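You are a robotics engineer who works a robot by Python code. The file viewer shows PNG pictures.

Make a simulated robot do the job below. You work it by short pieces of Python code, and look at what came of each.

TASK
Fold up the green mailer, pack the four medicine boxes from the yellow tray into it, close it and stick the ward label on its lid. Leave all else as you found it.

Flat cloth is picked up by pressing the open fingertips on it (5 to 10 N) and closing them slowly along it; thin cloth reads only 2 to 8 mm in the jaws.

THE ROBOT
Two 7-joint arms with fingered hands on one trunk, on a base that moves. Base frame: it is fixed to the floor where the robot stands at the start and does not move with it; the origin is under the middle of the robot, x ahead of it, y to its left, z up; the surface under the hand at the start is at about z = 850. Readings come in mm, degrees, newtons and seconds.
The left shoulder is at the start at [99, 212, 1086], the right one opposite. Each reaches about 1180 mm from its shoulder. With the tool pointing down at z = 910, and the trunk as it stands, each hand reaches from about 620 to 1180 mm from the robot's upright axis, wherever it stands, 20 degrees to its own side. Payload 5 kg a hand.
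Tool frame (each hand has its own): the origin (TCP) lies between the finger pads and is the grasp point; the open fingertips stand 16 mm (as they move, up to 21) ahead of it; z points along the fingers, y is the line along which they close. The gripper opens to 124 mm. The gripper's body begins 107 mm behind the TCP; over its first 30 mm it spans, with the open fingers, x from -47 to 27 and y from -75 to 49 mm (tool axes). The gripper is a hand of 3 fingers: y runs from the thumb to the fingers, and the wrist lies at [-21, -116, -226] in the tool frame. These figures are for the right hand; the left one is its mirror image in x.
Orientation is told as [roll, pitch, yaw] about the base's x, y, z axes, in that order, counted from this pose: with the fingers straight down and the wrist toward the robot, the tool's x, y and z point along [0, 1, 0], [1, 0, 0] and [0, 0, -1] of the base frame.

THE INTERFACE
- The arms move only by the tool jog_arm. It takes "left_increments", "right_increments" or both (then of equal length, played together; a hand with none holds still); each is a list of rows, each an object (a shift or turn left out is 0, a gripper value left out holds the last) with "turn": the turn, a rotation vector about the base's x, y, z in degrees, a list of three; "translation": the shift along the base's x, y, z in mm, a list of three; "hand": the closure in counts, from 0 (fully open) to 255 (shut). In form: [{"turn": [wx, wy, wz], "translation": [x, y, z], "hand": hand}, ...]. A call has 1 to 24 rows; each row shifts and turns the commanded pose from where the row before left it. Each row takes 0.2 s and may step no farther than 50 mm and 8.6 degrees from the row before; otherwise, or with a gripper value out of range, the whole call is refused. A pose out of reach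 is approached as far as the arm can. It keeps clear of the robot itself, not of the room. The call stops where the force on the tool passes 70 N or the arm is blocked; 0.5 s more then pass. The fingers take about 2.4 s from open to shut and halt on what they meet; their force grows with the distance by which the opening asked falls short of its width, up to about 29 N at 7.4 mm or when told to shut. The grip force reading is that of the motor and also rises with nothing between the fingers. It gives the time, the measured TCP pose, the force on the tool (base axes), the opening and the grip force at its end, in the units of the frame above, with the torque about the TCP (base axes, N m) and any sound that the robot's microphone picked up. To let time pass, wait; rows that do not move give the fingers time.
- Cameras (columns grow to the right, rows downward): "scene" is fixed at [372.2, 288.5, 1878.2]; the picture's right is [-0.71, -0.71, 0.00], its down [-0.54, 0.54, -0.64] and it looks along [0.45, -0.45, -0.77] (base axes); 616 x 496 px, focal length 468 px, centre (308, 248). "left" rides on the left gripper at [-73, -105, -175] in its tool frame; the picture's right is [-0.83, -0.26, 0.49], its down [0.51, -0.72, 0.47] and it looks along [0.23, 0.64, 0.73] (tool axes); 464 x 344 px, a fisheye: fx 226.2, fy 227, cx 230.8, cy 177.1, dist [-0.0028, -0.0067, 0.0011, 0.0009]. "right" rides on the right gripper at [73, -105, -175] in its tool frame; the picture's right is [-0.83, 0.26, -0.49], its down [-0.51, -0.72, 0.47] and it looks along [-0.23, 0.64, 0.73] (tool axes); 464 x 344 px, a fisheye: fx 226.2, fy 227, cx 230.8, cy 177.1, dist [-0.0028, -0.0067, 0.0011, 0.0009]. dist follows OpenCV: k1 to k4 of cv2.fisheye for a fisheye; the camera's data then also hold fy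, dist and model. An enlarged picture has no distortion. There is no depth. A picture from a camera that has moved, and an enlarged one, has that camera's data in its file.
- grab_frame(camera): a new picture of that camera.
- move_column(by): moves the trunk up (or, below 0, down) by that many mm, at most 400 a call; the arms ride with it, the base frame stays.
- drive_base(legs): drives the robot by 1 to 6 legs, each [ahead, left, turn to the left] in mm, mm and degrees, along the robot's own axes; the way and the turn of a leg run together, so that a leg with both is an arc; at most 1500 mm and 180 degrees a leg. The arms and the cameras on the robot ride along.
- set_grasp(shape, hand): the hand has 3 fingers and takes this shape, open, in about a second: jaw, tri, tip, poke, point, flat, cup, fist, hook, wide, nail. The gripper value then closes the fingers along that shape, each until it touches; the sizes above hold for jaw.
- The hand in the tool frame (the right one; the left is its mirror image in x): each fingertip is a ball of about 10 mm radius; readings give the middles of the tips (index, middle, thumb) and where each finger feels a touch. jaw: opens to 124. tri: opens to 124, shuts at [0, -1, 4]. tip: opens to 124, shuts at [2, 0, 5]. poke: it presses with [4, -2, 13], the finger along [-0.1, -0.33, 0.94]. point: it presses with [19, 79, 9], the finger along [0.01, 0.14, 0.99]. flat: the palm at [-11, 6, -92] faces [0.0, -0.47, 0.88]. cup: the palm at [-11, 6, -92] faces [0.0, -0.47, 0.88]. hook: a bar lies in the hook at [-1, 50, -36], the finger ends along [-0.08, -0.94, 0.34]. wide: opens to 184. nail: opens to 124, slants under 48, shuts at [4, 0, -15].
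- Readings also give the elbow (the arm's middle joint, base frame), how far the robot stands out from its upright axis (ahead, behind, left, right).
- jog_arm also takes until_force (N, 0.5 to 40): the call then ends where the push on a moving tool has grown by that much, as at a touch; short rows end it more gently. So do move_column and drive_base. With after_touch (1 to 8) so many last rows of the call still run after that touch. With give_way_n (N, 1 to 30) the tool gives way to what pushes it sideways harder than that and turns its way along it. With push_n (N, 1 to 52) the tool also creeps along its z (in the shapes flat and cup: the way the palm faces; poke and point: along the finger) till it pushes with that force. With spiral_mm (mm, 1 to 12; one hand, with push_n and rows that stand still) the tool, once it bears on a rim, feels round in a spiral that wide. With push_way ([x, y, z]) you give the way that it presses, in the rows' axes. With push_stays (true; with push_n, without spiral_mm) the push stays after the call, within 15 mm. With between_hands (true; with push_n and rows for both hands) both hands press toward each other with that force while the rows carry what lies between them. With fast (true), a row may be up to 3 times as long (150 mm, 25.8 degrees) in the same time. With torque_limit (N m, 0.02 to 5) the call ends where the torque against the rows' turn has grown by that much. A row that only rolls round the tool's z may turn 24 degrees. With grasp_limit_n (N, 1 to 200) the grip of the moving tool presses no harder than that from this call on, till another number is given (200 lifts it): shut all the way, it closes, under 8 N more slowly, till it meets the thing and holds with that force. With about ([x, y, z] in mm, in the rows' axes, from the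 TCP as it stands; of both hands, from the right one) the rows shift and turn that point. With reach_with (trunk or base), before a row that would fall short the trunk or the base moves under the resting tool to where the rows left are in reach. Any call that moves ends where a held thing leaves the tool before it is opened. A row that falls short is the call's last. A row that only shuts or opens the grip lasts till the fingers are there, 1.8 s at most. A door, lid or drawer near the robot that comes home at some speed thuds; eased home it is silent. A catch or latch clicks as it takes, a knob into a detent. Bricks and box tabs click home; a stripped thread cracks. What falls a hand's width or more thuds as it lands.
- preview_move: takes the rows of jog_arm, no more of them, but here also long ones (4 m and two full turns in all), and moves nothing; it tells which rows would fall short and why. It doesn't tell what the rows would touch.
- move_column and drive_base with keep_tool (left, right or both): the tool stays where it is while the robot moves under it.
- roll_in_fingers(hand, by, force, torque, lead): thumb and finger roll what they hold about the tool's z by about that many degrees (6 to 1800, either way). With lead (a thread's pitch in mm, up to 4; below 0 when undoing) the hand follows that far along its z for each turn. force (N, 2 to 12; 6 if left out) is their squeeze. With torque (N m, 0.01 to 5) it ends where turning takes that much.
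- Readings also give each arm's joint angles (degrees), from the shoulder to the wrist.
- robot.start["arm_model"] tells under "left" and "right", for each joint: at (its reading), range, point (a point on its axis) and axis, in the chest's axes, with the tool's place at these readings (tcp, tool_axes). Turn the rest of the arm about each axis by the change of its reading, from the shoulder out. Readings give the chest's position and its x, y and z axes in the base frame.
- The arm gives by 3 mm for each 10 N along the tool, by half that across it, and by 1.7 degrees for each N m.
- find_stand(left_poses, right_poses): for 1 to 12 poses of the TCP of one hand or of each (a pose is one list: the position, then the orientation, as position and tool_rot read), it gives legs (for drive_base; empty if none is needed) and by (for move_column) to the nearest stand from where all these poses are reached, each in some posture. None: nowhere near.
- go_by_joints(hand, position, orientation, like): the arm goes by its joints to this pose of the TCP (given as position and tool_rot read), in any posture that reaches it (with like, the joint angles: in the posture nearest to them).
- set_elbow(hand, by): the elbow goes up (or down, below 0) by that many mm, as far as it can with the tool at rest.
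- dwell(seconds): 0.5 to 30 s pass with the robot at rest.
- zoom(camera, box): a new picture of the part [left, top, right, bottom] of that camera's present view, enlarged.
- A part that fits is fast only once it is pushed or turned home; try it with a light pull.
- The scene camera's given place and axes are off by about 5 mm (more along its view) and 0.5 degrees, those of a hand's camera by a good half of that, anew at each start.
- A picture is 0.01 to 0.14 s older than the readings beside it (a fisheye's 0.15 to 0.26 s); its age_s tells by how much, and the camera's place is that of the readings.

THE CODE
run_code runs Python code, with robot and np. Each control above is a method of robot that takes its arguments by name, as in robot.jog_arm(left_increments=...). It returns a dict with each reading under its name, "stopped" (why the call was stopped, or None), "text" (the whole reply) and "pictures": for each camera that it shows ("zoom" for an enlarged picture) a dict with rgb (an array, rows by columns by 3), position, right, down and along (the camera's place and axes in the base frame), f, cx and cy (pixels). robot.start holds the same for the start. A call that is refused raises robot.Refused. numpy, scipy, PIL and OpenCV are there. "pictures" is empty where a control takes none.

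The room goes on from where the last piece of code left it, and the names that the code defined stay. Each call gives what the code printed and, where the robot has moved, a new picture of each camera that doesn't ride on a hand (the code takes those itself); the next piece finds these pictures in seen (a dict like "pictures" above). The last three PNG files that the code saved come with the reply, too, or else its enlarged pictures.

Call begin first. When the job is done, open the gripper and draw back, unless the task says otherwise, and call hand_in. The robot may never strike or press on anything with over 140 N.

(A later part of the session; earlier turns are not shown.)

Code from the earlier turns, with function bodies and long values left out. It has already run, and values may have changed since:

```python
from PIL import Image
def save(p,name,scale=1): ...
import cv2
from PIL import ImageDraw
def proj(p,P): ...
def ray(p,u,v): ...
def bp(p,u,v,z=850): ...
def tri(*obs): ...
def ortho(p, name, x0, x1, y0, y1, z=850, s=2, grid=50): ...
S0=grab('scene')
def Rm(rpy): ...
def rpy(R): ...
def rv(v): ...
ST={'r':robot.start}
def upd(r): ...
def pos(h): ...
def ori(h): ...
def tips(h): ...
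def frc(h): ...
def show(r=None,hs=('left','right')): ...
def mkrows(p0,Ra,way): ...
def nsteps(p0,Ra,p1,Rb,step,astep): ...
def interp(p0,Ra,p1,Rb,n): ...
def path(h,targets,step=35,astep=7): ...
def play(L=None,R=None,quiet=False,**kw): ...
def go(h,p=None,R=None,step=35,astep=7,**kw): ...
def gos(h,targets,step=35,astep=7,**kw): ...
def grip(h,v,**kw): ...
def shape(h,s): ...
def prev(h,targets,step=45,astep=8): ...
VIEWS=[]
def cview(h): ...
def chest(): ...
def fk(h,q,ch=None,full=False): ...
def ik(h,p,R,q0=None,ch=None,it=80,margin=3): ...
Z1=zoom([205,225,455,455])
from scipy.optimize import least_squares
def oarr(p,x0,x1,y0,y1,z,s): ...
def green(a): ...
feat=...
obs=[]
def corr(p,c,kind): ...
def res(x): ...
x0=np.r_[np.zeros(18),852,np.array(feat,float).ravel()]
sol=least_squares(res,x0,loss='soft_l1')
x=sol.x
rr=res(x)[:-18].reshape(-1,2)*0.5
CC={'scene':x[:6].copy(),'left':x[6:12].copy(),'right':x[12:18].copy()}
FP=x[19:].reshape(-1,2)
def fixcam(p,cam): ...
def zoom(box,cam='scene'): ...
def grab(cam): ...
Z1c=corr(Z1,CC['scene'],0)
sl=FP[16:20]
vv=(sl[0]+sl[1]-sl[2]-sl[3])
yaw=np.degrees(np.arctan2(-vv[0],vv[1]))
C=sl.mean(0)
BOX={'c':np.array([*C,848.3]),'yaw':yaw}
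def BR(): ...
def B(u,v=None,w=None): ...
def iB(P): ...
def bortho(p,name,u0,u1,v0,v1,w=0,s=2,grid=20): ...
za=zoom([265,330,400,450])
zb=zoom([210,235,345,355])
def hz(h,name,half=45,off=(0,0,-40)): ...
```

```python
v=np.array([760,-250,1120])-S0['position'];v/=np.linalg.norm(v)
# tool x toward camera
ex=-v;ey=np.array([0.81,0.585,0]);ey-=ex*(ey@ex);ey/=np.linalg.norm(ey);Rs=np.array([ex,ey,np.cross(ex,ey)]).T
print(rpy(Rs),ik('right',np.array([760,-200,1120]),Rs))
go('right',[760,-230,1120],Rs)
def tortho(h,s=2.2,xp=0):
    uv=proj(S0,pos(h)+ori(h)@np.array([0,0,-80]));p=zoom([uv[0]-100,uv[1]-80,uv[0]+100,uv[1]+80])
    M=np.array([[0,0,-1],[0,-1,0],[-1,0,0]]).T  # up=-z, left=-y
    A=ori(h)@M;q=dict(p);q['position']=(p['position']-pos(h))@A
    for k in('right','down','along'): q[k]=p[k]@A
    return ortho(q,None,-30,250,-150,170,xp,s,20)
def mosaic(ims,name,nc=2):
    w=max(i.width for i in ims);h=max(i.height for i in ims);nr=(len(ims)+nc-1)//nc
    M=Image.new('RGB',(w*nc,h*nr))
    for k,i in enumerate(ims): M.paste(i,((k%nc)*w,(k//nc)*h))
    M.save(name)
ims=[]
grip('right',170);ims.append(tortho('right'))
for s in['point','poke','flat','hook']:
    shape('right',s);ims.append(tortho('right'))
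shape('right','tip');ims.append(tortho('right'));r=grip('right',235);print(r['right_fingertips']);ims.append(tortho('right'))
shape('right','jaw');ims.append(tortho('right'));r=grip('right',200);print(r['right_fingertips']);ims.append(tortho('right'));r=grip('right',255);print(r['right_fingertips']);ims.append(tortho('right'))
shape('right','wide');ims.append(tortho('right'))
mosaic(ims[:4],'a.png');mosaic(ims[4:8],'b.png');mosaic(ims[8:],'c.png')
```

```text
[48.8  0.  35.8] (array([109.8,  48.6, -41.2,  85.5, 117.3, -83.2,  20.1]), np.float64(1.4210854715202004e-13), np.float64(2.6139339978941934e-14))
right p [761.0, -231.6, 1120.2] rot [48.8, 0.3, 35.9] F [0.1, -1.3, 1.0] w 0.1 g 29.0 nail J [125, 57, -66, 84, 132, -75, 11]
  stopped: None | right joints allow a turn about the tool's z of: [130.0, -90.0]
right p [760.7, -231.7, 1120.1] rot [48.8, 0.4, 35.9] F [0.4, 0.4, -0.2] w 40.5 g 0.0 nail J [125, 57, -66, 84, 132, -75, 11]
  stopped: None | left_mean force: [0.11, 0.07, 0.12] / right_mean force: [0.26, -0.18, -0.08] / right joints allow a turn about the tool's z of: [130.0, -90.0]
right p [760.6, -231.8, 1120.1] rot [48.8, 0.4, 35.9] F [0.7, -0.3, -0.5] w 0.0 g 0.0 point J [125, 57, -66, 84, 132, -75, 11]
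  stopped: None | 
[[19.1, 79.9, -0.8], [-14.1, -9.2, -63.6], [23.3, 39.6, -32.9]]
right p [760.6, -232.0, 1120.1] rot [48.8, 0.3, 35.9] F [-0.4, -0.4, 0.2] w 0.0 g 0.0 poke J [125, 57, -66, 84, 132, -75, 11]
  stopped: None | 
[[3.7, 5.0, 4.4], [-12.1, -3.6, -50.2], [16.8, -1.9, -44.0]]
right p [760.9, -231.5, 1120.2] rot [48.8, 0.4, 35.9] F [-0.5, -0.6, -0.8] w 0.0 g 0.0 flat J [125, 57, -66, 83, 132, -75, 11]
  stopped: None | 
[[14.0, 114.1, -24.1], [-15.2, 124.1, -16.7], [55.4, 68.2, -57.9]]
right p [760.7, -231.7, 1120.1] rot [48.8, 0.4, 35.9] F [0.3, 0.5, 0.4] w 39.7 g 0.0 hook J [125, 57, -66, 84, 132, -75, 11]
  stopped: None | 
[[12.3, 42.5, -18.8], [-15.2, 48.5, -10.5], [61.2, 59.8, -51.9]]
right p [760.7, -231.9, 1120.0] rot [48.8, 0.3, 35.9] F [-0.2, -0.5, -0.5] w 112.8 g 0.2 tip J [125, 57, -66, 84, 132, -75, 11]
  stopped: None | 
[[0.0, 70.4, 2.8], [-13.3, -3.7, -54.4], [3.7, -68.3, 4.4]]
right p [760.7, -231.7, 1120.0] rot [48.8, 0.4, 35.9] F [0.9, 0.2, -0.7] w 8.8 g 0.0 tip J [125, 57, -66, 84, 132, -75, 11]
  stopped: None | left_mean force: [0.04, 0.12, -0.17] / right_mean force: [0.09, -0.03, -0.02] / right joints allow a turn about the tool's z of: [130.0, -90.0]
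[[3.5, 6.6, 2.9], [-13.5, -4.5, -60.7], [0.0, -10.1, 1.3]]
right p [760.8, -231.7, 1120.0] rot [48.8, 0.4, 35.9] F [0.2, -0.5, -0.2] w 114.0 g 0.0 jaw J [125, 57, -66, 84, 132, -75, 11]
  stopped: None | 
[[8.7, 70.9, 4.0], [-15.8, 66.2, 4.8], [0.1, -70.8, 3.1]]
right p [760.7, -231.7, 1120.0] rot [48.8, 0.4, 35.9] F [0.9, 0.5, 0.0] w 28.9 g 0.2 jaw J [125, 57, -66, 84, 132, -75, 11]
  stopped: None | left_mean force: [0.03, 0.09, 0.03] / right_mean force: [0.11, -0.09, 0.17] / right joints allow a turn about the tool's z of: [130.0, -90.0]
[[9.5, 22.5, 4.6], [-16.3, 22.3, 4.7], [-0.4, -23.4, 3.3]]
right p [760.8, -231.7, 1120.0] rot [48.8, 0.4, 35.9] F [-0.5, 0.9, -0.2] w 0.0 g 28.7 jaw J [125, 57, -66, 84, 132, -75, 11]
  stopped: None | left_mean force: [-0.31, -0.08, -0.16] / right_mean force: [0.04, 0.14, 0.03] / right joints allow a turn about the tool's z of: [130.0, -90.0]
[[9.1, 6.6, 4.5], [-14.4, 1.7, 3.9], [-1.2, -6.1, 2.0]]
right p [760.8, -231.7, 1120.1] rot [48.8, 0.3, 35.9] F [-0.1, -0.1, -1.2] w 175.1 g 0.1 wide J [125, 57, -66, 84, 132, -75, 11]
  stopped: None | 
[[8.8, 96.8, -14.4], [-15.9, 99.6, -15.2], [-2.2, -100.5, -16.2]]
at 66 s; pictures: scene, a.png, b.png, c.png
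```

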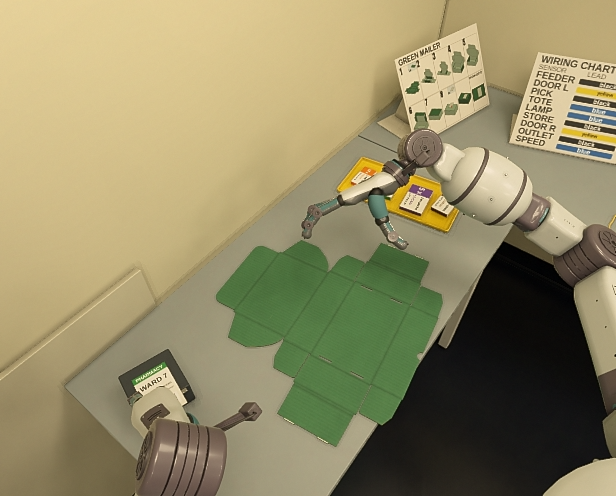

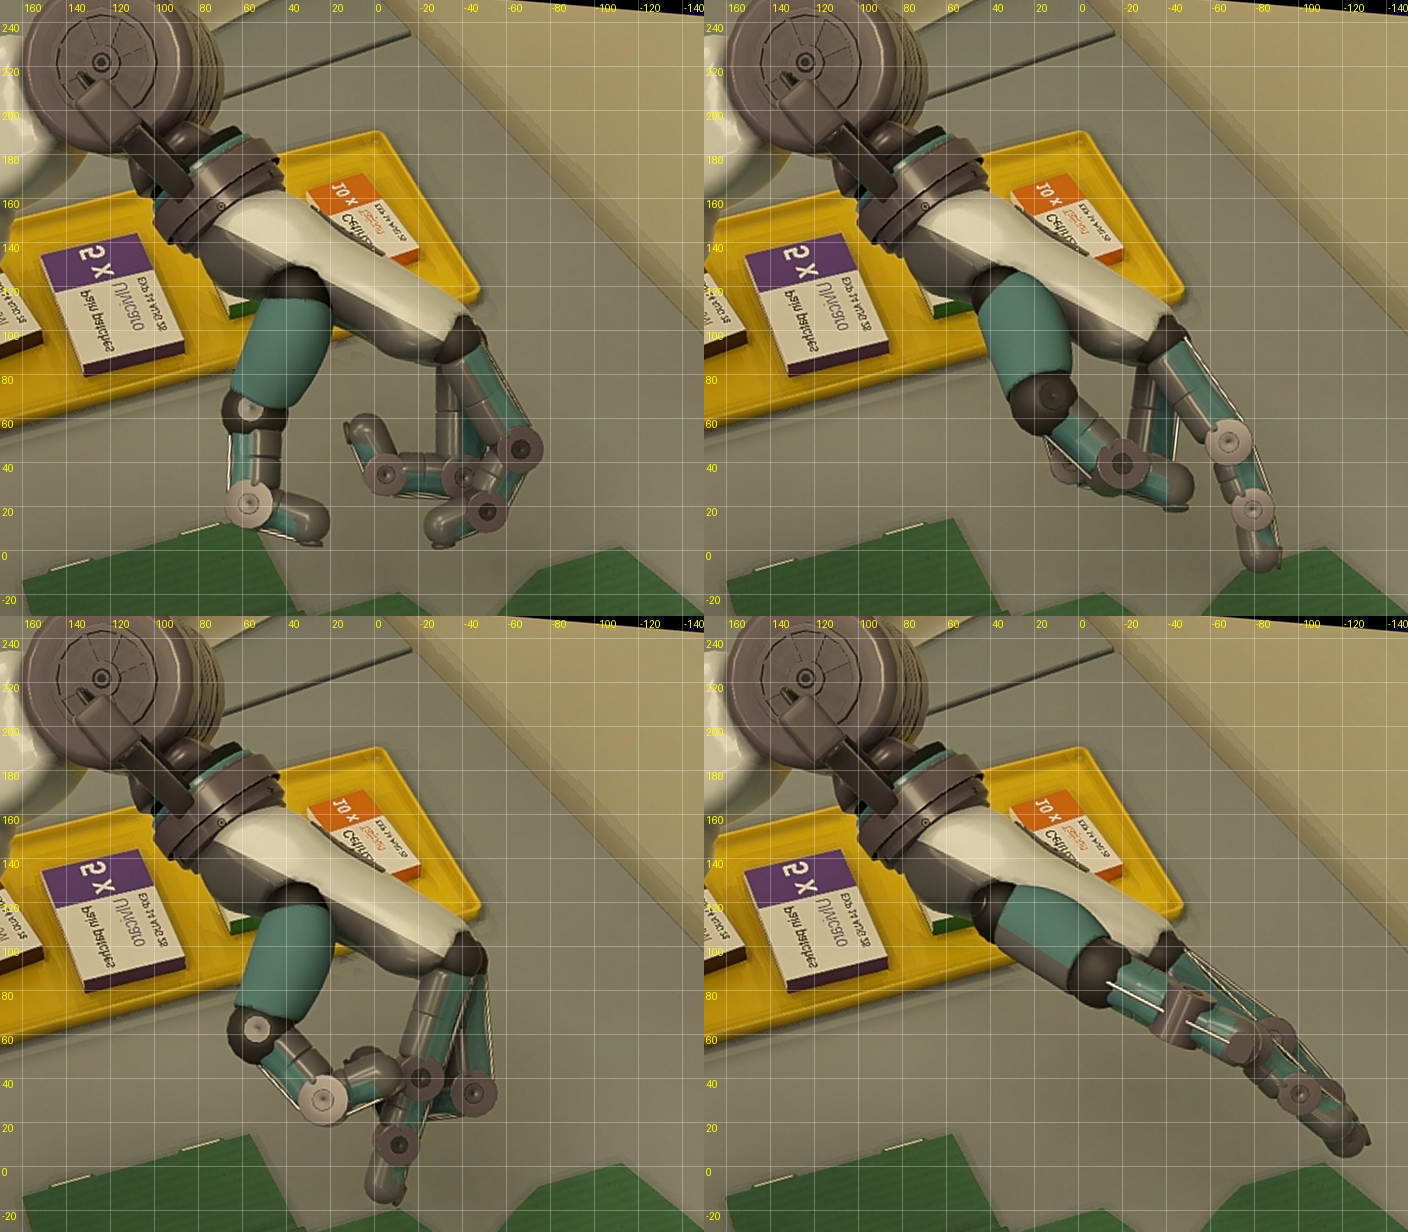

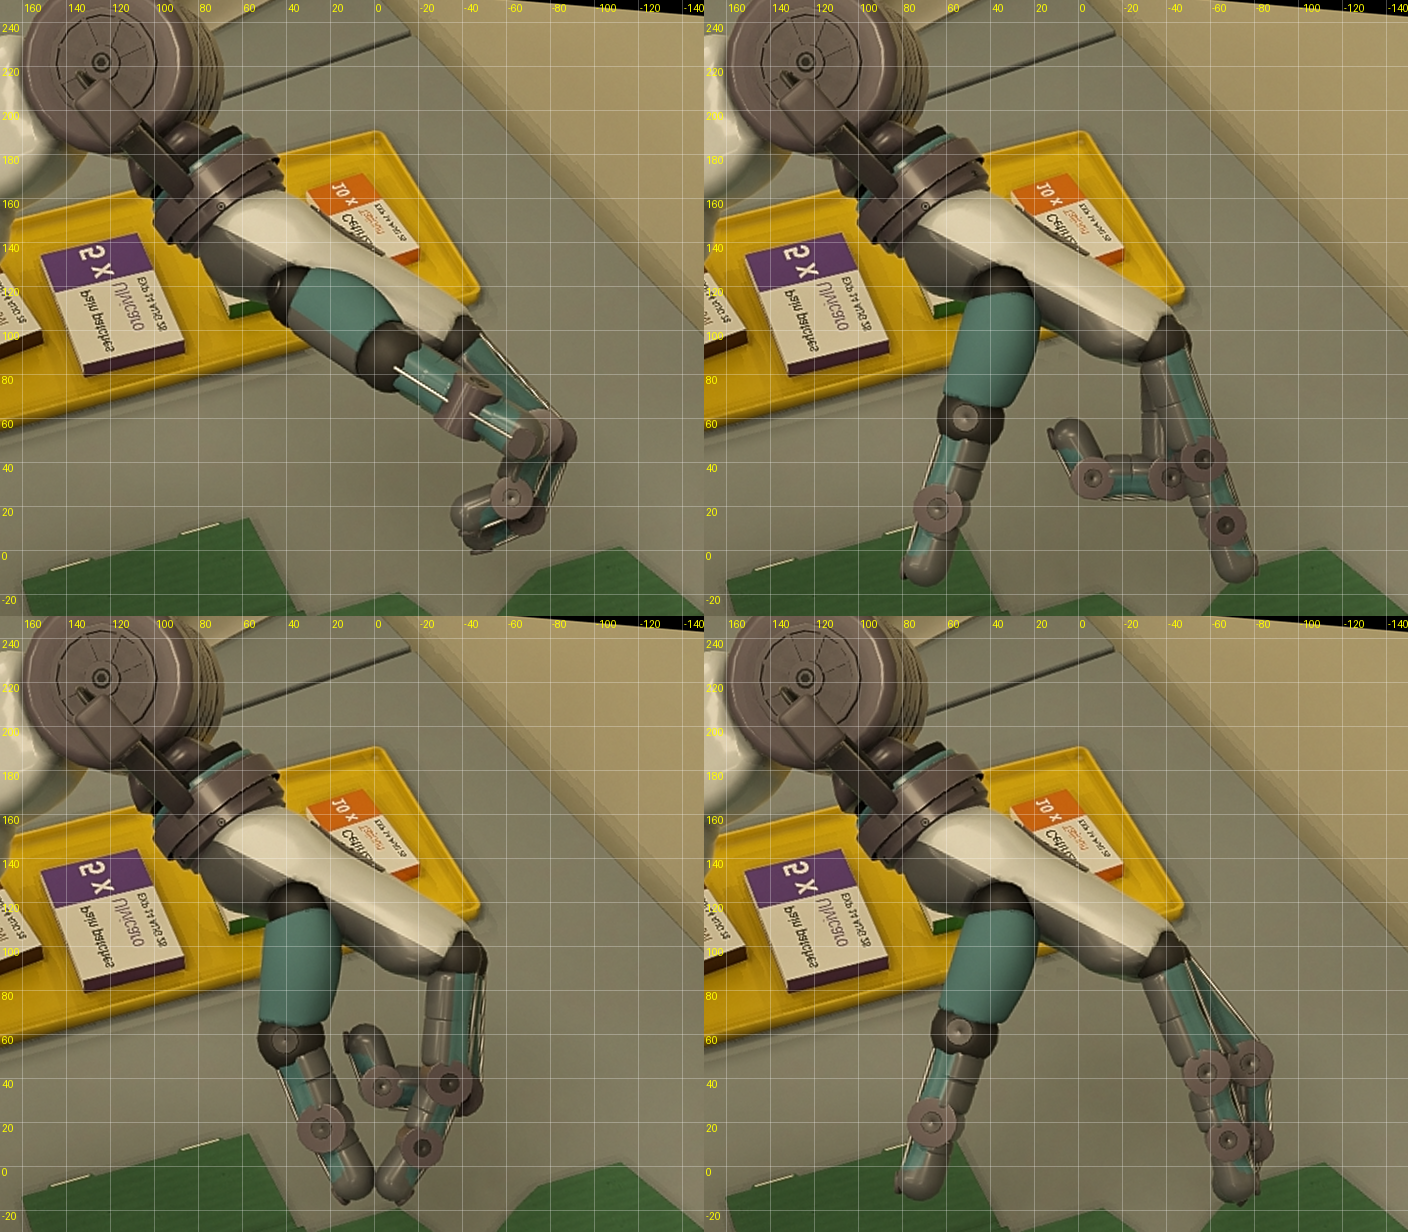

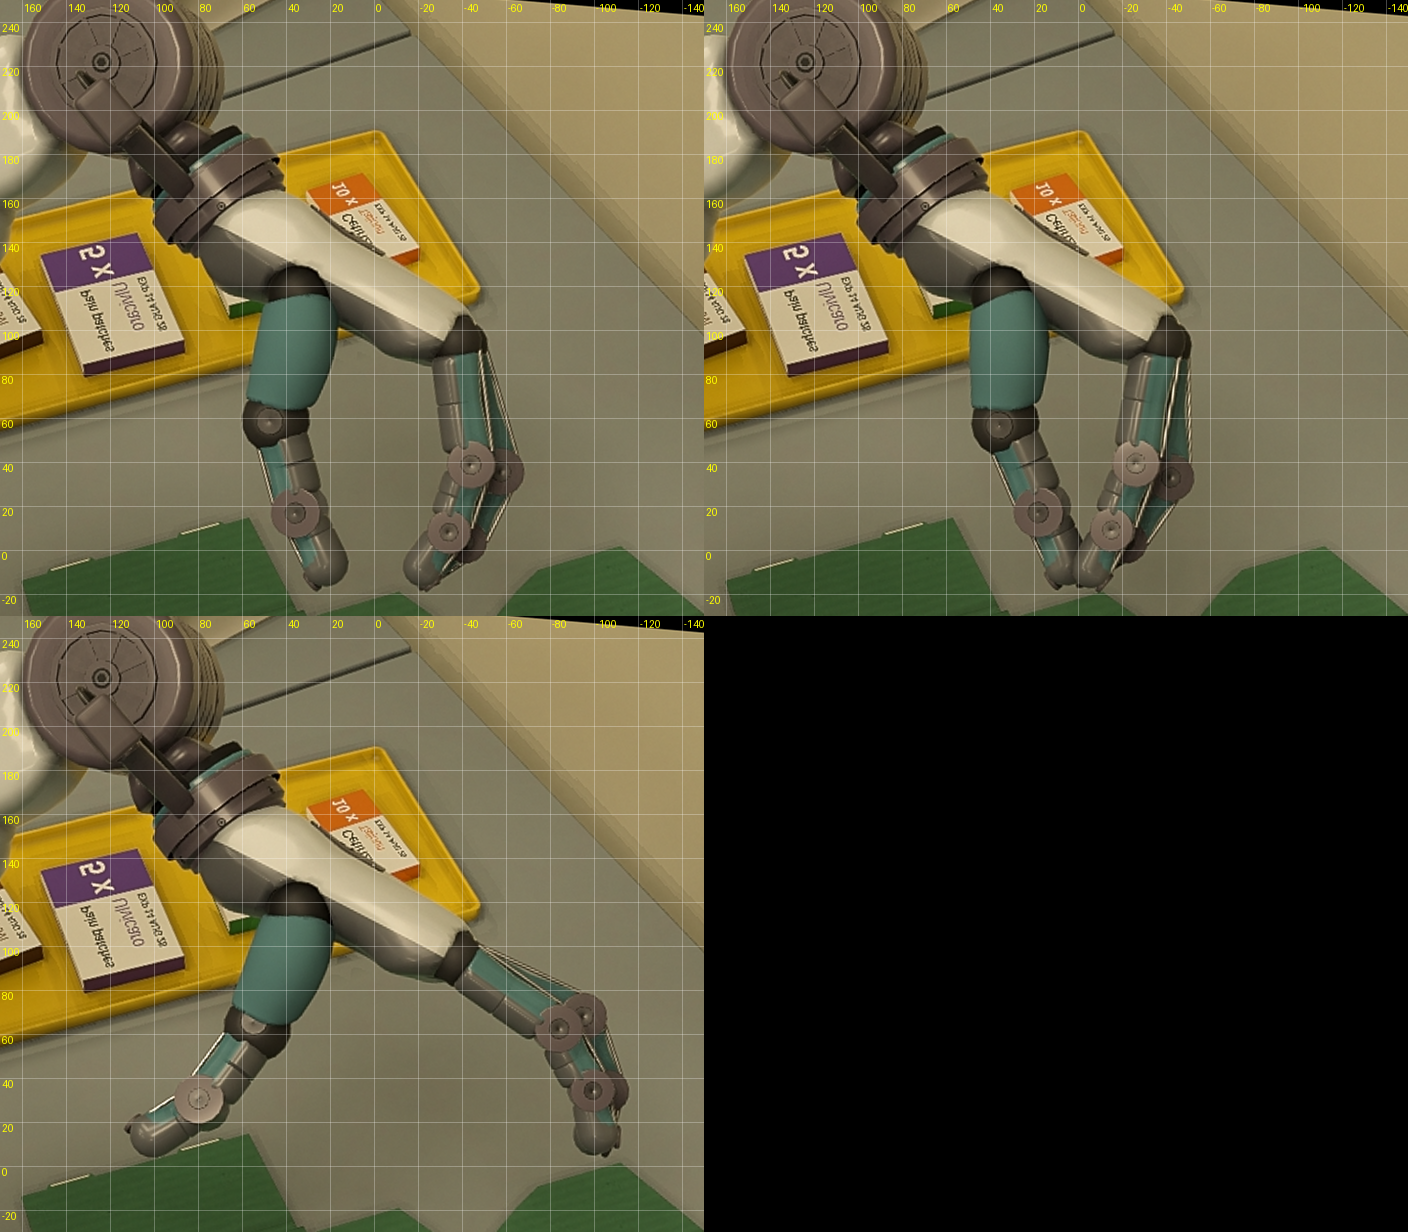

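```python
pv=corr(VIEWS[6],CC['right'],0)
print(VIEWS[6]['tp'])
print(bp(pv,565/2,622/2,20),bp(pv,605/2,512/2,20),bp(pv,760/2,605/2,20),bp(pv,630/2,470/2,848),bp(pv,775/2,600/2,848))
shape('right','jaw')
go('right',[700,-350,1120],[0,0,0],quiet=True)
go('right',[640,-500,1120],[0,25,-30])
p=grab('right');save(p,'a.png',2)
ortho(p,'b.png',-500,900,-1300,100,20,0.7,100)
```

```text
[ 694.1 -480.2 1177. ]
[ -233.5 -1048.7    20. ] [ -159.1 -1569.7    20. ] [-1630.2 -1984.2    20. ] [ 378.5 -929.2  848. ] [ -247.3 -1031.9   848. ]
right p [760.7, -231.7, 1120.0] rot [48.8, 0.4, 35.9] F [-0.3, 0.1, 0.8] w 117.0 g 0.1 jaw J [125, 57, -66, 84, 132, -75, 11]
  stopped: None | 
[[9.6, 75.2, 1.8], [-16.1, 73.5, 4.2], [1.0, -74.2, 2.2]]
right p [639.3, -499.5, 1121.6] rot [0.3, 25.6, -29.9] F [-0.5, -0.2, 0.4] w 119.0 g 0.1 jaw J [145, 72, -78, 96, 90, -113, 52]
  stopped: None | right joints allow a turn about the tool's z of: [20.0, -120.0]
at 71 s; pictures: scene, a.png, b.png
```

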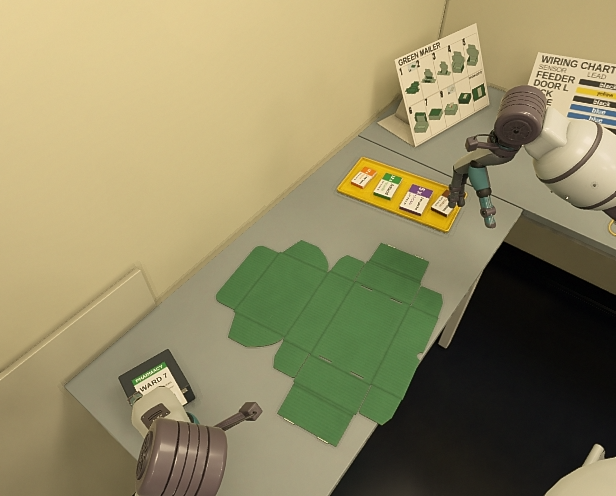

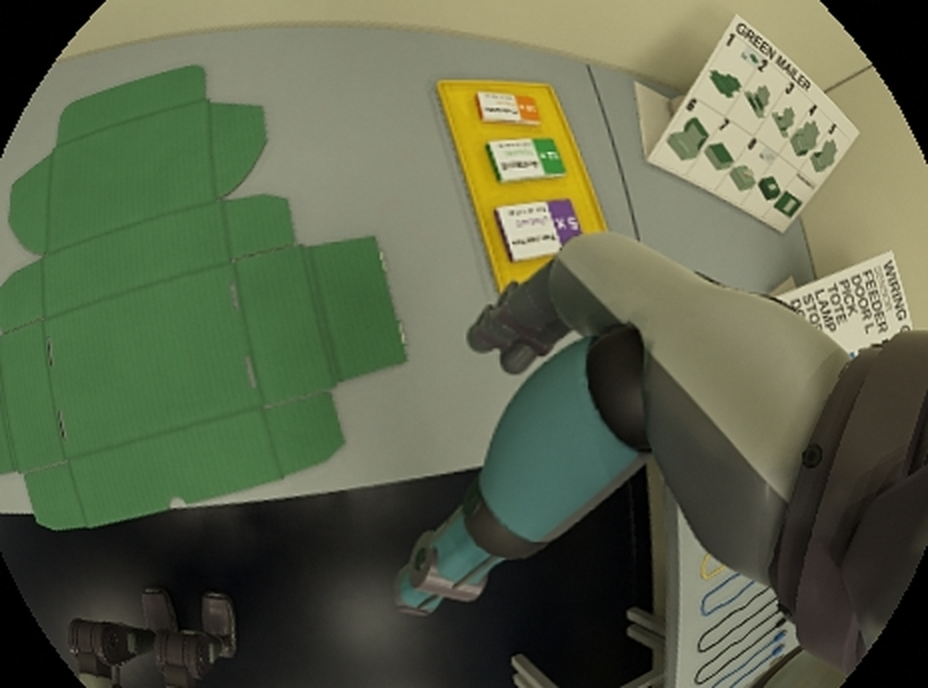

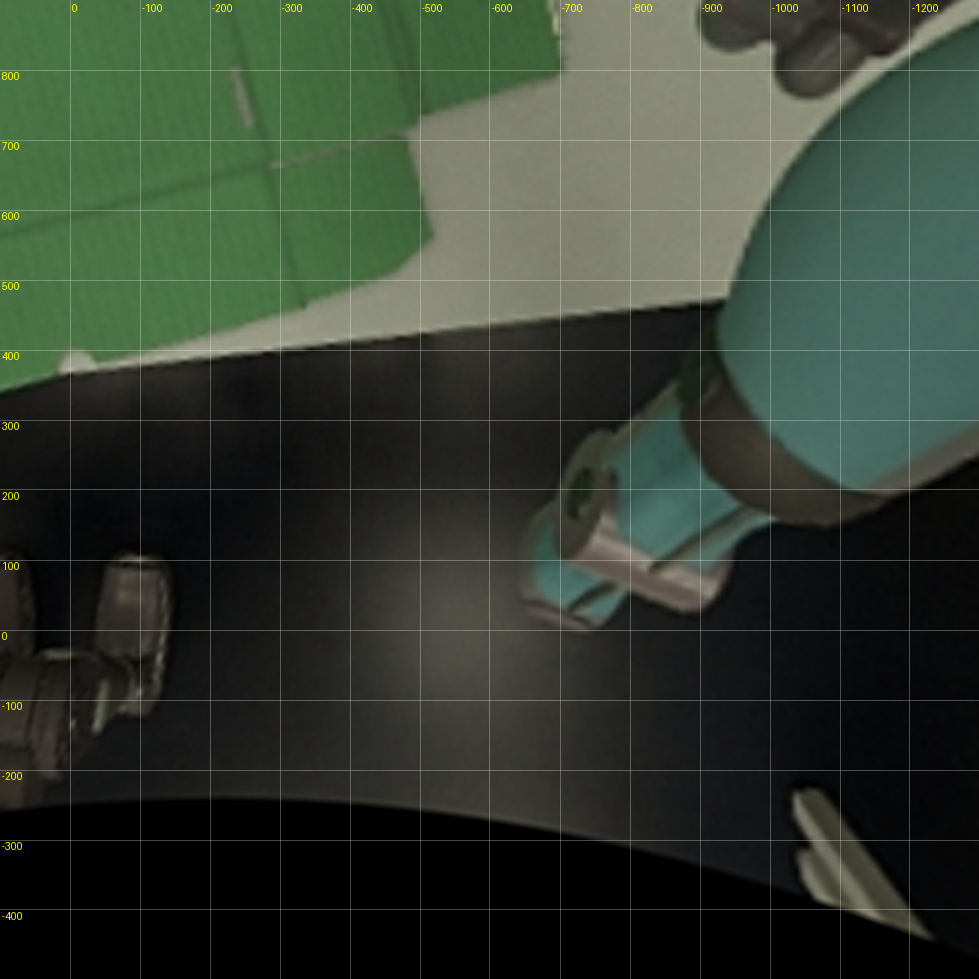

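```python
print(tri((pv,566/2,620/2),(p,516/2,659/2)),tri((pv,606/2,510/2),(p,630/2,612/2)))
pv5=corr(VIEWS[5],CC['right'],0);print(tri((pv5,560/2,662/2),(p,516/2,659/2)))
go('right',[600,-520,1120],[0,50,-45])
p2=grab('right');save(p2,'a.png',2)
```

```text
(array([ -228. , -1045.8,    39.6]), [np.float64(8.2), np.float64(8.2)]) (array([  183.8, -1080.1,   568.1]), [np.float64(17.5), np.float64(17.5)])
(array([ -62.3, -930.5,  272.5]), [np.float64(10.8), np.float64(10.8)])
right p [602.6, -518.6, 1119.4] rot [0.4, 47.8, -43.3] F [0.0, 0.2, -0.1] w 119.0 g 0.1 jaw J [168, 72, -111, 85, 111, -115, 61]
  stopped: None | right hand out of reach, approached as far as the arm can: row 5 (row 5: joint 1, 6 at its end (1 is at the shoulder); short by 4.0 mm and 2.0 degrees) / right joints allow a turn about the tool's z of: [0.0, -120.0]
at 72 s; pictures: scene, a.png
```

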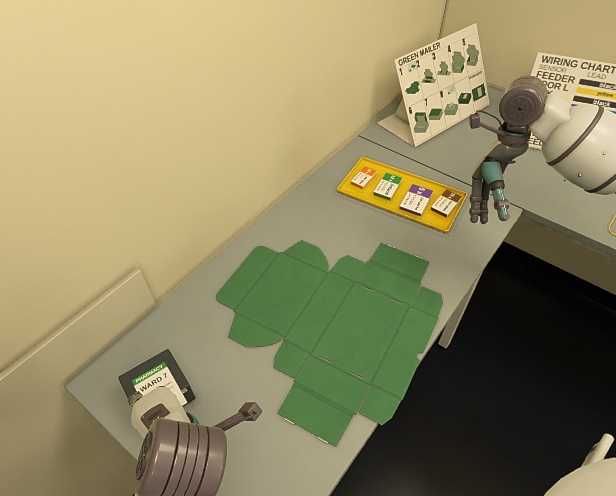

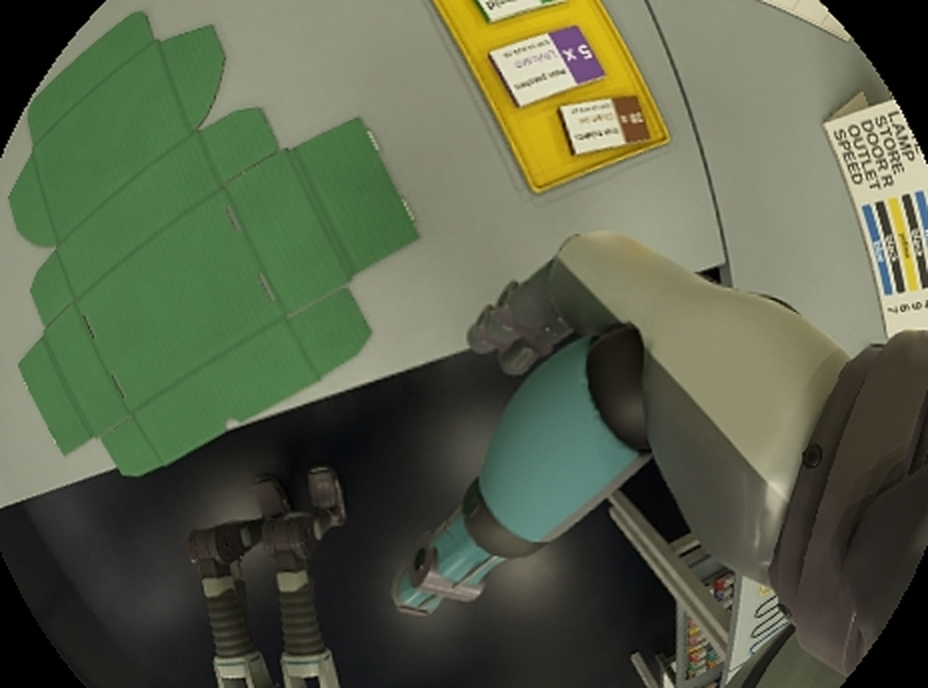

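```python
go('right',[700,-280,1080],[0,0,0])
r=upd(robot.move_column(by=120));show(r);print(r['chest position'],r['chest axes'],r['trunk travel left (down, up)'],r['stands out'],r['left_elbow'],r['right_elbow'])
r=upd(robot.set_elbow(hand='right',by=-150));print(r['right_elbow'],r['right_joint angles'],r['stands out'])
r=upd(robot.set_elbow(hand='left',by=-100));print(r['left_elbow'],r['left_joint angles'],r['stands out'])
```

```text
right p [699.9, -278.7, 1080.4] rot [-0.1, -0.1, 0.2] F [-0.2, -0.2, 0.9] w 119.0 g 0.0 jaw J [148, 65, -88, 118, 79, -83, 53]
  stopped: None | right joints allow a turn about the tool's z of: [100.0, -190.0]
left p [701.2, 258.3, 1218.4] rot [0.2, -0.4, 0.3] F [0.2, 0.1, -0.2] w 123.5 g 0.1 jaw J [105, 48, -36, 114, 62, -111, 45]
right p [700.2, -279.7, 1199.8] rot [0.1, 0.0, 0.1] F [0.1, 0.8, 0.0] w 119.0 g 0.0 jaw J [109, 56, -46, 114, 68, -101, 46]
  stopped: None | 
[62.6, 0.9, 1210.9] [[0.8658, -0.0001, -0.5004], [0.0001, 1.0, 0.0], [0.5004, -0.0001, 0.8658]] [-393.0, 170.0] [796.0, 272.0, 648.0, 689.0] [415.1, 549.4, 1141.0] [369.6, -592.8, 1172.1]
[412.7, -539.7, 1096.7] [97.3, 45.2, -26.8, 114.2, 58.0, -113.9, 39.5] [796.0, 273.0, 648.0, 637.0]
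[431.5, 531.5, 1116.2] [101.9, 44.1, -30.4, 113.6, 59.1, -114.9, 42.4] [796.0, 273.0, 628.0, 636.0]
at 79 s; pictures: scene
```

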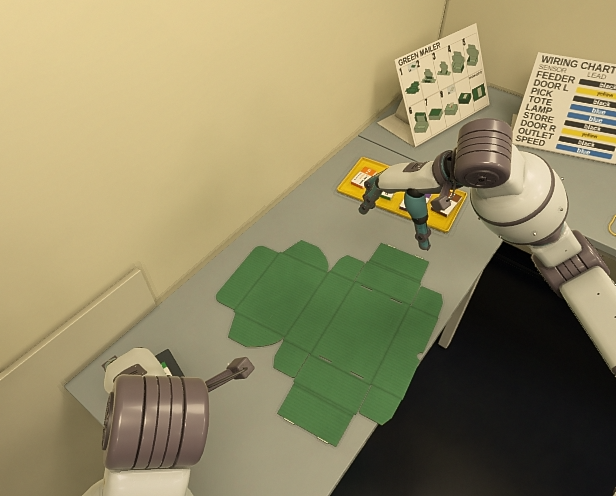

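```python
def drive_to(x,y,hd,**kw):
    x0,y0,h0=ST['r']['robot x, y, heading'];d=rv([0,0,-h0])@np.array([x-x0,y-y0,0])
    legs=[[float(d[0]),float(d[1]),0]]
    if abs(hd-h0)>0.7: legs.append([0,0,float(hd-h0)])
    r=upd(robot.drive_base(legs=legs,**kw));show(r);print(r['robot x, y, heading'],r['chest position'],r['stands out']);return r
t=B(-800,0,0);print(t)
drive_to(t[0],t[1]+20,14.5)
a=grab('left');b=grab('right')
bortho(a,'a.png',-180,400,-310,310,0,1.5,20);bortho(b,'b.png',-180,400,-310,310,0,1.5,20)
```

```text
[ -64.3 -446.6  848.3]
left p [545.8, 0.7, 1220.9] rot [0.2, -0.3, 14.6] F [-0.4, 0.0, -0.5] w 123.5 g 0.0 jaw J [102, 44, -30, 114, 59, -115, 42]
right p [678.6, -520.6, 1200.0] rot [0.0, 0.0, 14.4] F [0.8, 0.2, -0.1] w 119.0 g 0.1 jaw J [98, 45, -27, 114, 58, -114, 40]
  stopped: None | 
[-63.6, -424.6, 14.5] [-7.4, -406.9, 1207.6] [795.0, 273.0, 629.0, 636.0]
at 84 s; pictures: scene, a.png, b.png
```

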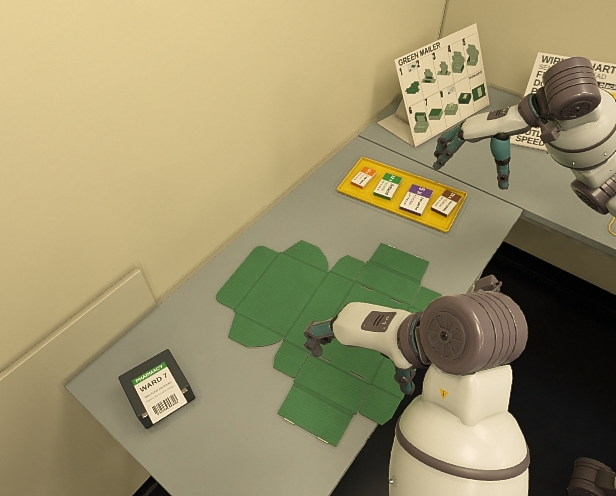

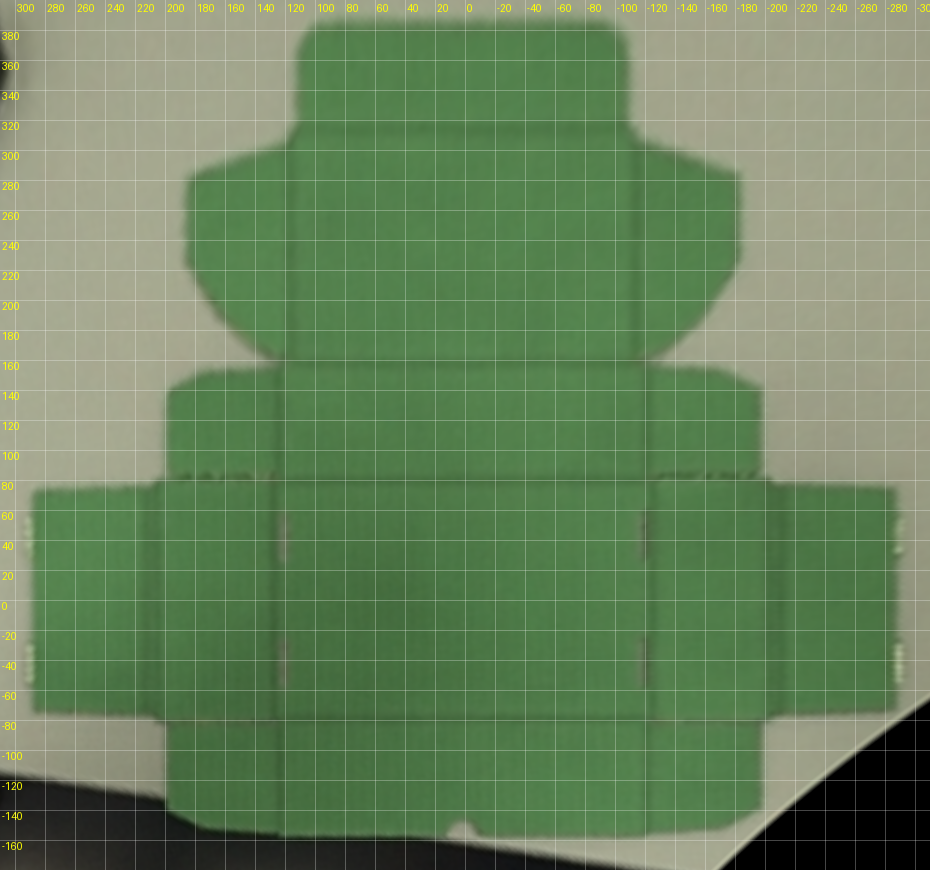

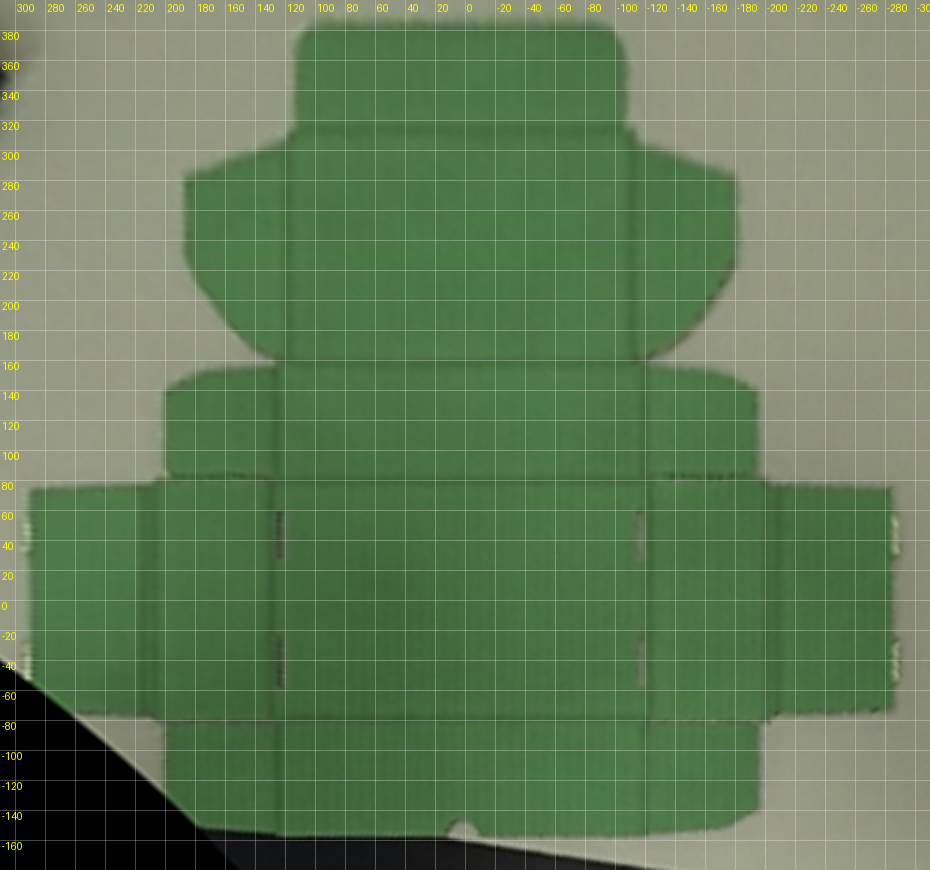

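```python
BOX['c']=B(1,2,0)
# ---- mailer model (box frame, w=0 top face of base). panel: parent, hinge point, hinge axis (positive = folds up), polygon in flat coords
PAN={}
def addp(n,par,hp,ax,poly): PAN[n]=(par,np.array([*hp,0.]),np.array([*ax,0.]),np.array([[*q,0.] for q in poly]))
addp('base',None,(0,0),(0,1),[(-79.5,-126),(79.5,-126),(79.5,126),(-79.5,126)])
addp('F','base',(-79.5,0),(0,1),[(-79.5,-123),(-157.5,-123),(-157.5,123),(-79.5,123)])
addp('K','base',(79.5,0),(0,-1),[(79.5,-123),(157,-123),(157,123),(79.5,123)])
addp('lid','K',(157,0),(0,-1),[(157,-115),(311,-115),(311,115),(157,115)])
addp('T','lid',(311,0),(0,-1),[(311,-110),(362,-110),(377,-104),(383,-89),(383,89),(377,104),(362,110),(311,110)])
for s,n in((1,'L'),(-1,'R')):
    addp('Fe'+n,'F',(0,123*s),(s,0),[(-82,123*s),(-82,194*s),(-86,198*s),(-139,198*s),(-152,172*s),(-155,123*s)])
    addp('Ke'+n,'K',(0,123*s),(s,0),[(82,123*s),(82,194*s),(86,198*s),(139,198*s),(152,172*s),(155,123*s)])
    addp('D'+n,'lid',(0,115*s),(s,0),[(160,115*s),(161,126*s),(167,139*s),(176,151*s),(189,162*s),(224,184*s),(280,184*s),(304,115*s)])
    addp('S'+n,'base',(0,126*s),(s,0),[(-80.5,126*s),(-80.5,204.5*s),(80.5,204.5*s),(80.5,126*s)])
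    addp('P'+n,'S'+n,(0,204.5*s),(s,0),[(-76.5,204.5*s),(-76.5,211*s),(76.5,211*s),(76.5,204.5*s)])
    addp('I'+n,'P'+n,(0,211*s),(s,0),[(-76.5,211*s),(-73.5,287*s),(73.5,287*s),(76.5,211*s)])
ANG={n:0. for n in PAN}
def ptf(n,A=None):
    A={**ANG,**(A or {})};par,hp,ax,_=PAN[n]
    if par is None: return np.eye(3),np.zeros(3)
    R,t=ptf(par,A);Ri=rv(ax*A[n]);return R@Ri,R@(hp-Ri@hp)+t
def pp(n,q,A=None):
    R,t=ptf(n,A);return np.array(q,float)@R.T+t   # flat coords -> box frame
def overlay(p,name=None,A=None,sc=2,hands=()):
    I=Image.fromarray(p['rgb']).resize((int(p['rgb'].shape[1]*sc),int(p['rgb'].shape[0]*sc)),Image.LANCZOS);d=ImageDraw.Draw(I,'RGBA')
    for n in PAN:
        P=B(pp(n,PAN[n][3],A));P=np.r_[P,P[:1]]
        Q=np.concatenate([np.linspace(P[i],P[i+1],8) for i in range(len(P)-1)])
        if ((Q-p['position'])@p['along']).min()<5: continue
        d.line([tuple(a) for a in (proj(p,Q)+0.5)*sc],fill=(255,0,255,170))
    for h in hands:
        for c in tips(h):
            u=(proj(p,c)+.5)*sc;r=10*p['f']/np.linalg.norm(c-p['position'])*sc;d.ellipse([u[0]-r,u[1]-r,u[0]+r,u[1]+r],outline=(255,255,0,200))
    if name: I.save(name)
    return I
# ---- hand model (right hand tool frame)
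SH={'nail':[[(8,-56,-63),(5,-57,-21),(3,-30,-14)],[(7,67,-46),(5,51,-17),(4,30,-13)],[(-15,40,-34),(-14,5,-35),(-13,-4,-55)]],
'point':[[(22,-16,-67),(23,20,-39),(23,40,-32)],[(15,68,-49),(18,78,-19),(19,80,-1)],[(-15,33,-36),(-14,-3,-42),(-14,-9,-63)]],
'poke':[[(15,-54,-61),(16,-24,-30),(17,-2,-44)],[(7,21,-40),(5,11,-10),(4,5,4)],[(-15,44,-33),(-13,10,-32),(-12,-4,-50)]],
'flat':[[(38,10,-90),(49,48,-70),(55,68,-58)],[(12,83,-60),(13,100,-35),(14,114,-24)],[(-15,88,-58),(-15,113,-30),(-15,124,-17)]],
'hook':[[(40,7,-86),(53,42,-64),(61,60,-52)],[(12,75,-52),(12,62,-24),(12,42,-19)],[(-15,80,-50),(-15,68,-16),(-15,48,-10)]],
'tip0':[[(8,-56,-60),(4,-68,-19),(0,-72,3)],[(5,58,-42),(2,68,-11),(0,71,3)],[(-15,40,-34),(-14,5,-35),(-13,-4,-55)]],
'tip1':[[(8,-41,-57),(4,-24,-17),(0,-10,3)],[(6,35,-38),(4,22,-9),(3,8,4)],[(-15,40,-34),(-14,3,-37),(-13,-4,-60)]],
'jaw0':[[(8,-58,-61),(4,-70,-19),(0,-73,2)],[(9,60,-43),(9,69,-12),(9,71,4)],[(-16,79,-46),(-16,80,-11),(-16,72,5)]],
'jaw1':[[(8,-38,-56),(4,-22,-17),(0,-10,3)],[(9,30,-40),(9,19,-9),(9,10,5)],[(-16,46,-33),(-16,27,-3),(-16,10,5)]],
'wide':[[(8,-57,-63),(3,-80,-31),(-2,-101,-16)],[(9,84,-62),(9,99,-34),(9,98,-15)],[(-16,95,-68),(-16,103,-36),(-16,100,-15)]]}
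def hsph(h,sh,op=None):
    if sh in('jaw','tip'):
        f=1-(124 if op is None else op)/124;J=np.array(SH[sh+'0'])*(1-f)+np.array(SH[sh+'1'])*f
    else: J=np.array(SH[sh],float)
    S=[];N=[]
    def cap(a,b,ra,rb,nm,n=5):
        for t in np.linspace(0,1,n): S.append([*(np.array(a)*(1-t)+np.array(b)*t),ra*(1-t)+rb*t]);N.append(nm)
    cap((12,-33,-115),J[0][0],20,16,'th1');cap(J[0][0],J[0][1],13,11.5,'th2');cap(J[0][1],J[0][2],11.5,10.5,'th3',3);N[-1]='thT'
    for k,nm,m in((1,'ix',(10,40,-95)),(2,'md',(-16,43,-97))):
        cap(m,J[k][0],12,10.5,nm+'1');cap(J[k][0],J[k][1],10.5,10,nm+'2',4);cap(J[k][1],J[k][2],10,9.5,nm+'3',3);N[-1]=nm+'T'
    for xx in(-20,8): cap((xx,-50,-140),(xx,30,-102),24,17,'palm')
    cap((-21,-68,-162),(-21,-83,-182),36,38,'collar',2);cap((-21,-116,-226),(-21,-116,-226),70,70,'wrist',1)
    cap((10,-90,-175),(76,-110,-185),10,19,'cam',4)
    S=np.array(S)
    if h=='left': S[:,0]*=-1
    return S,N
def pdist(Q,n,A):
    R,t=ptf(n,A);q=(Q-t)@R;poly=PAN[n][3][:,:2].astype(np.float32)
    d2=np.array([max(0,-cv2.pointPolygonTest(poly,(float(a[0]),float(a[1])),True)) for a in q])
    return np.hypot(d2,np.maximum(0,np.abs(q[:,2]+1)-1))
TE=(bp(Z1c,*proj(Z1c,B(-131-1,198-2,-2)),846),bp(Z1c,*proj(Z1c,B(-180-1,-130-2,-2)),846))
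def tdist(W):
    e=TE[1]-TE[0];nrm=np.array([e[1],-e[0],0]);nrm/=np.linalg.norm(nrm)
    if nrm[0]>0: nrm=-nrm
    o=(W-TE[0])@nrm;dz=W[:,2]-(BOX['c'][2]-2);dz=np.where(dz<0,np.minimum(0,dz+30)*-1,dz)
    return np.hypot(np.maximum(o,0),dz)
def clear(h,p,R,sh,op=None,A=None,lim=8,other=None):
    S,N=hsph(h,sh,op);W=p+S[:,:3]@R.T;Q=iB(W);out={}
    for n in PAN:
        d=pdist(Q,n,A)-S[:,3]
        for i in np.where(d<lim)[0]:
            k=n+':'+N[i];out[k]=min(out.get(k,99),round(float(d[i]),1))
    d=tdist(W)-S[:,3]
    for i in np.where(d<lim)[0]:
        k='table:'+N[i];out[k]=min(out.get(k,99),round(float(d[i]),1))
    if other is not None:
        h2,p2,R2,sh2,op2=other;S2,N2=hsph(h2,sh2,op2);W2=p2+S2[:,:3]@R2.T
        D=np.linalg.norm(W[:,None]-W2[None],axis=2)-S[:,3:4]-S2[:,3];i,j=np.unravel_index(D.argmin(),D.shape)
        if D.min()<30: out['other:'+N[i]+'-'+N2[j]]=round(float(D.min()),1)
    return out
def Rb(r=0,p=0,y=0): return BR()@Rm([r,p,y])
def off(h,sh,f):
    o=np.array(SH[sh][{'th':0,'ix':1,'md':2}[f]][2],float)
    if h=='left': o[0]*=-1
    return o
def at(h,o,Q,R): return (B(Q)-R@np.array(o,float),R)
def ikchk(h,ways,q=None):
    q=ST['r'][h+'_joint angles'] if q is None else q
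    for w in ways:
        q,e1,e2=ik(h,w[0],w[1],q,it=50);print(np.round(q).astype(int),round(e1,1),round(e2,1))
print(TE)
ikchk('right',[at('right',off('right','point','ix'),(10,-50,10),Rb(0,10,y)) for y in(0,30,60,90,120)])
ikchk('left',[at('left',off('left','flat','md'),(-160,105,-14),Rb(0,p,y)) for p,y in((-10,0),(-25,0),(-40,0),(-40,-20),(-40,-40))])
overlay(a,'a.png')
```

```text
(array([526.8, -76. , 846. ]), array([ 567.9, -405.2,  846. ]))
[ 98  39 -73 109  50 -86  64] 0.0 0.0
[100  44 -74 104  65 -71  27] 0.0 0.0
[101  42 -72  91  83 -69 -16] 0.0 0.0
[103  34 -71  74  96 -79 -55] 0.0 0.0
[108  22 -76  55 103 -91 -90] 0.0 0.0
[ 44  35 -47 141  -5 -97  56] 13.3 1.5
[ 32  34 -46 139 -27 -78  57] 0.0 0.0
[ 23  32 -44 131 -50 -60  68] 0.0 0.0
[ 23  49 -40 132 -38 -38  71] 0.0 0.0
[ 28  60 -38 126 -30 -12  74] 0.0 0.0
at 84 s; pictures: a.png
```

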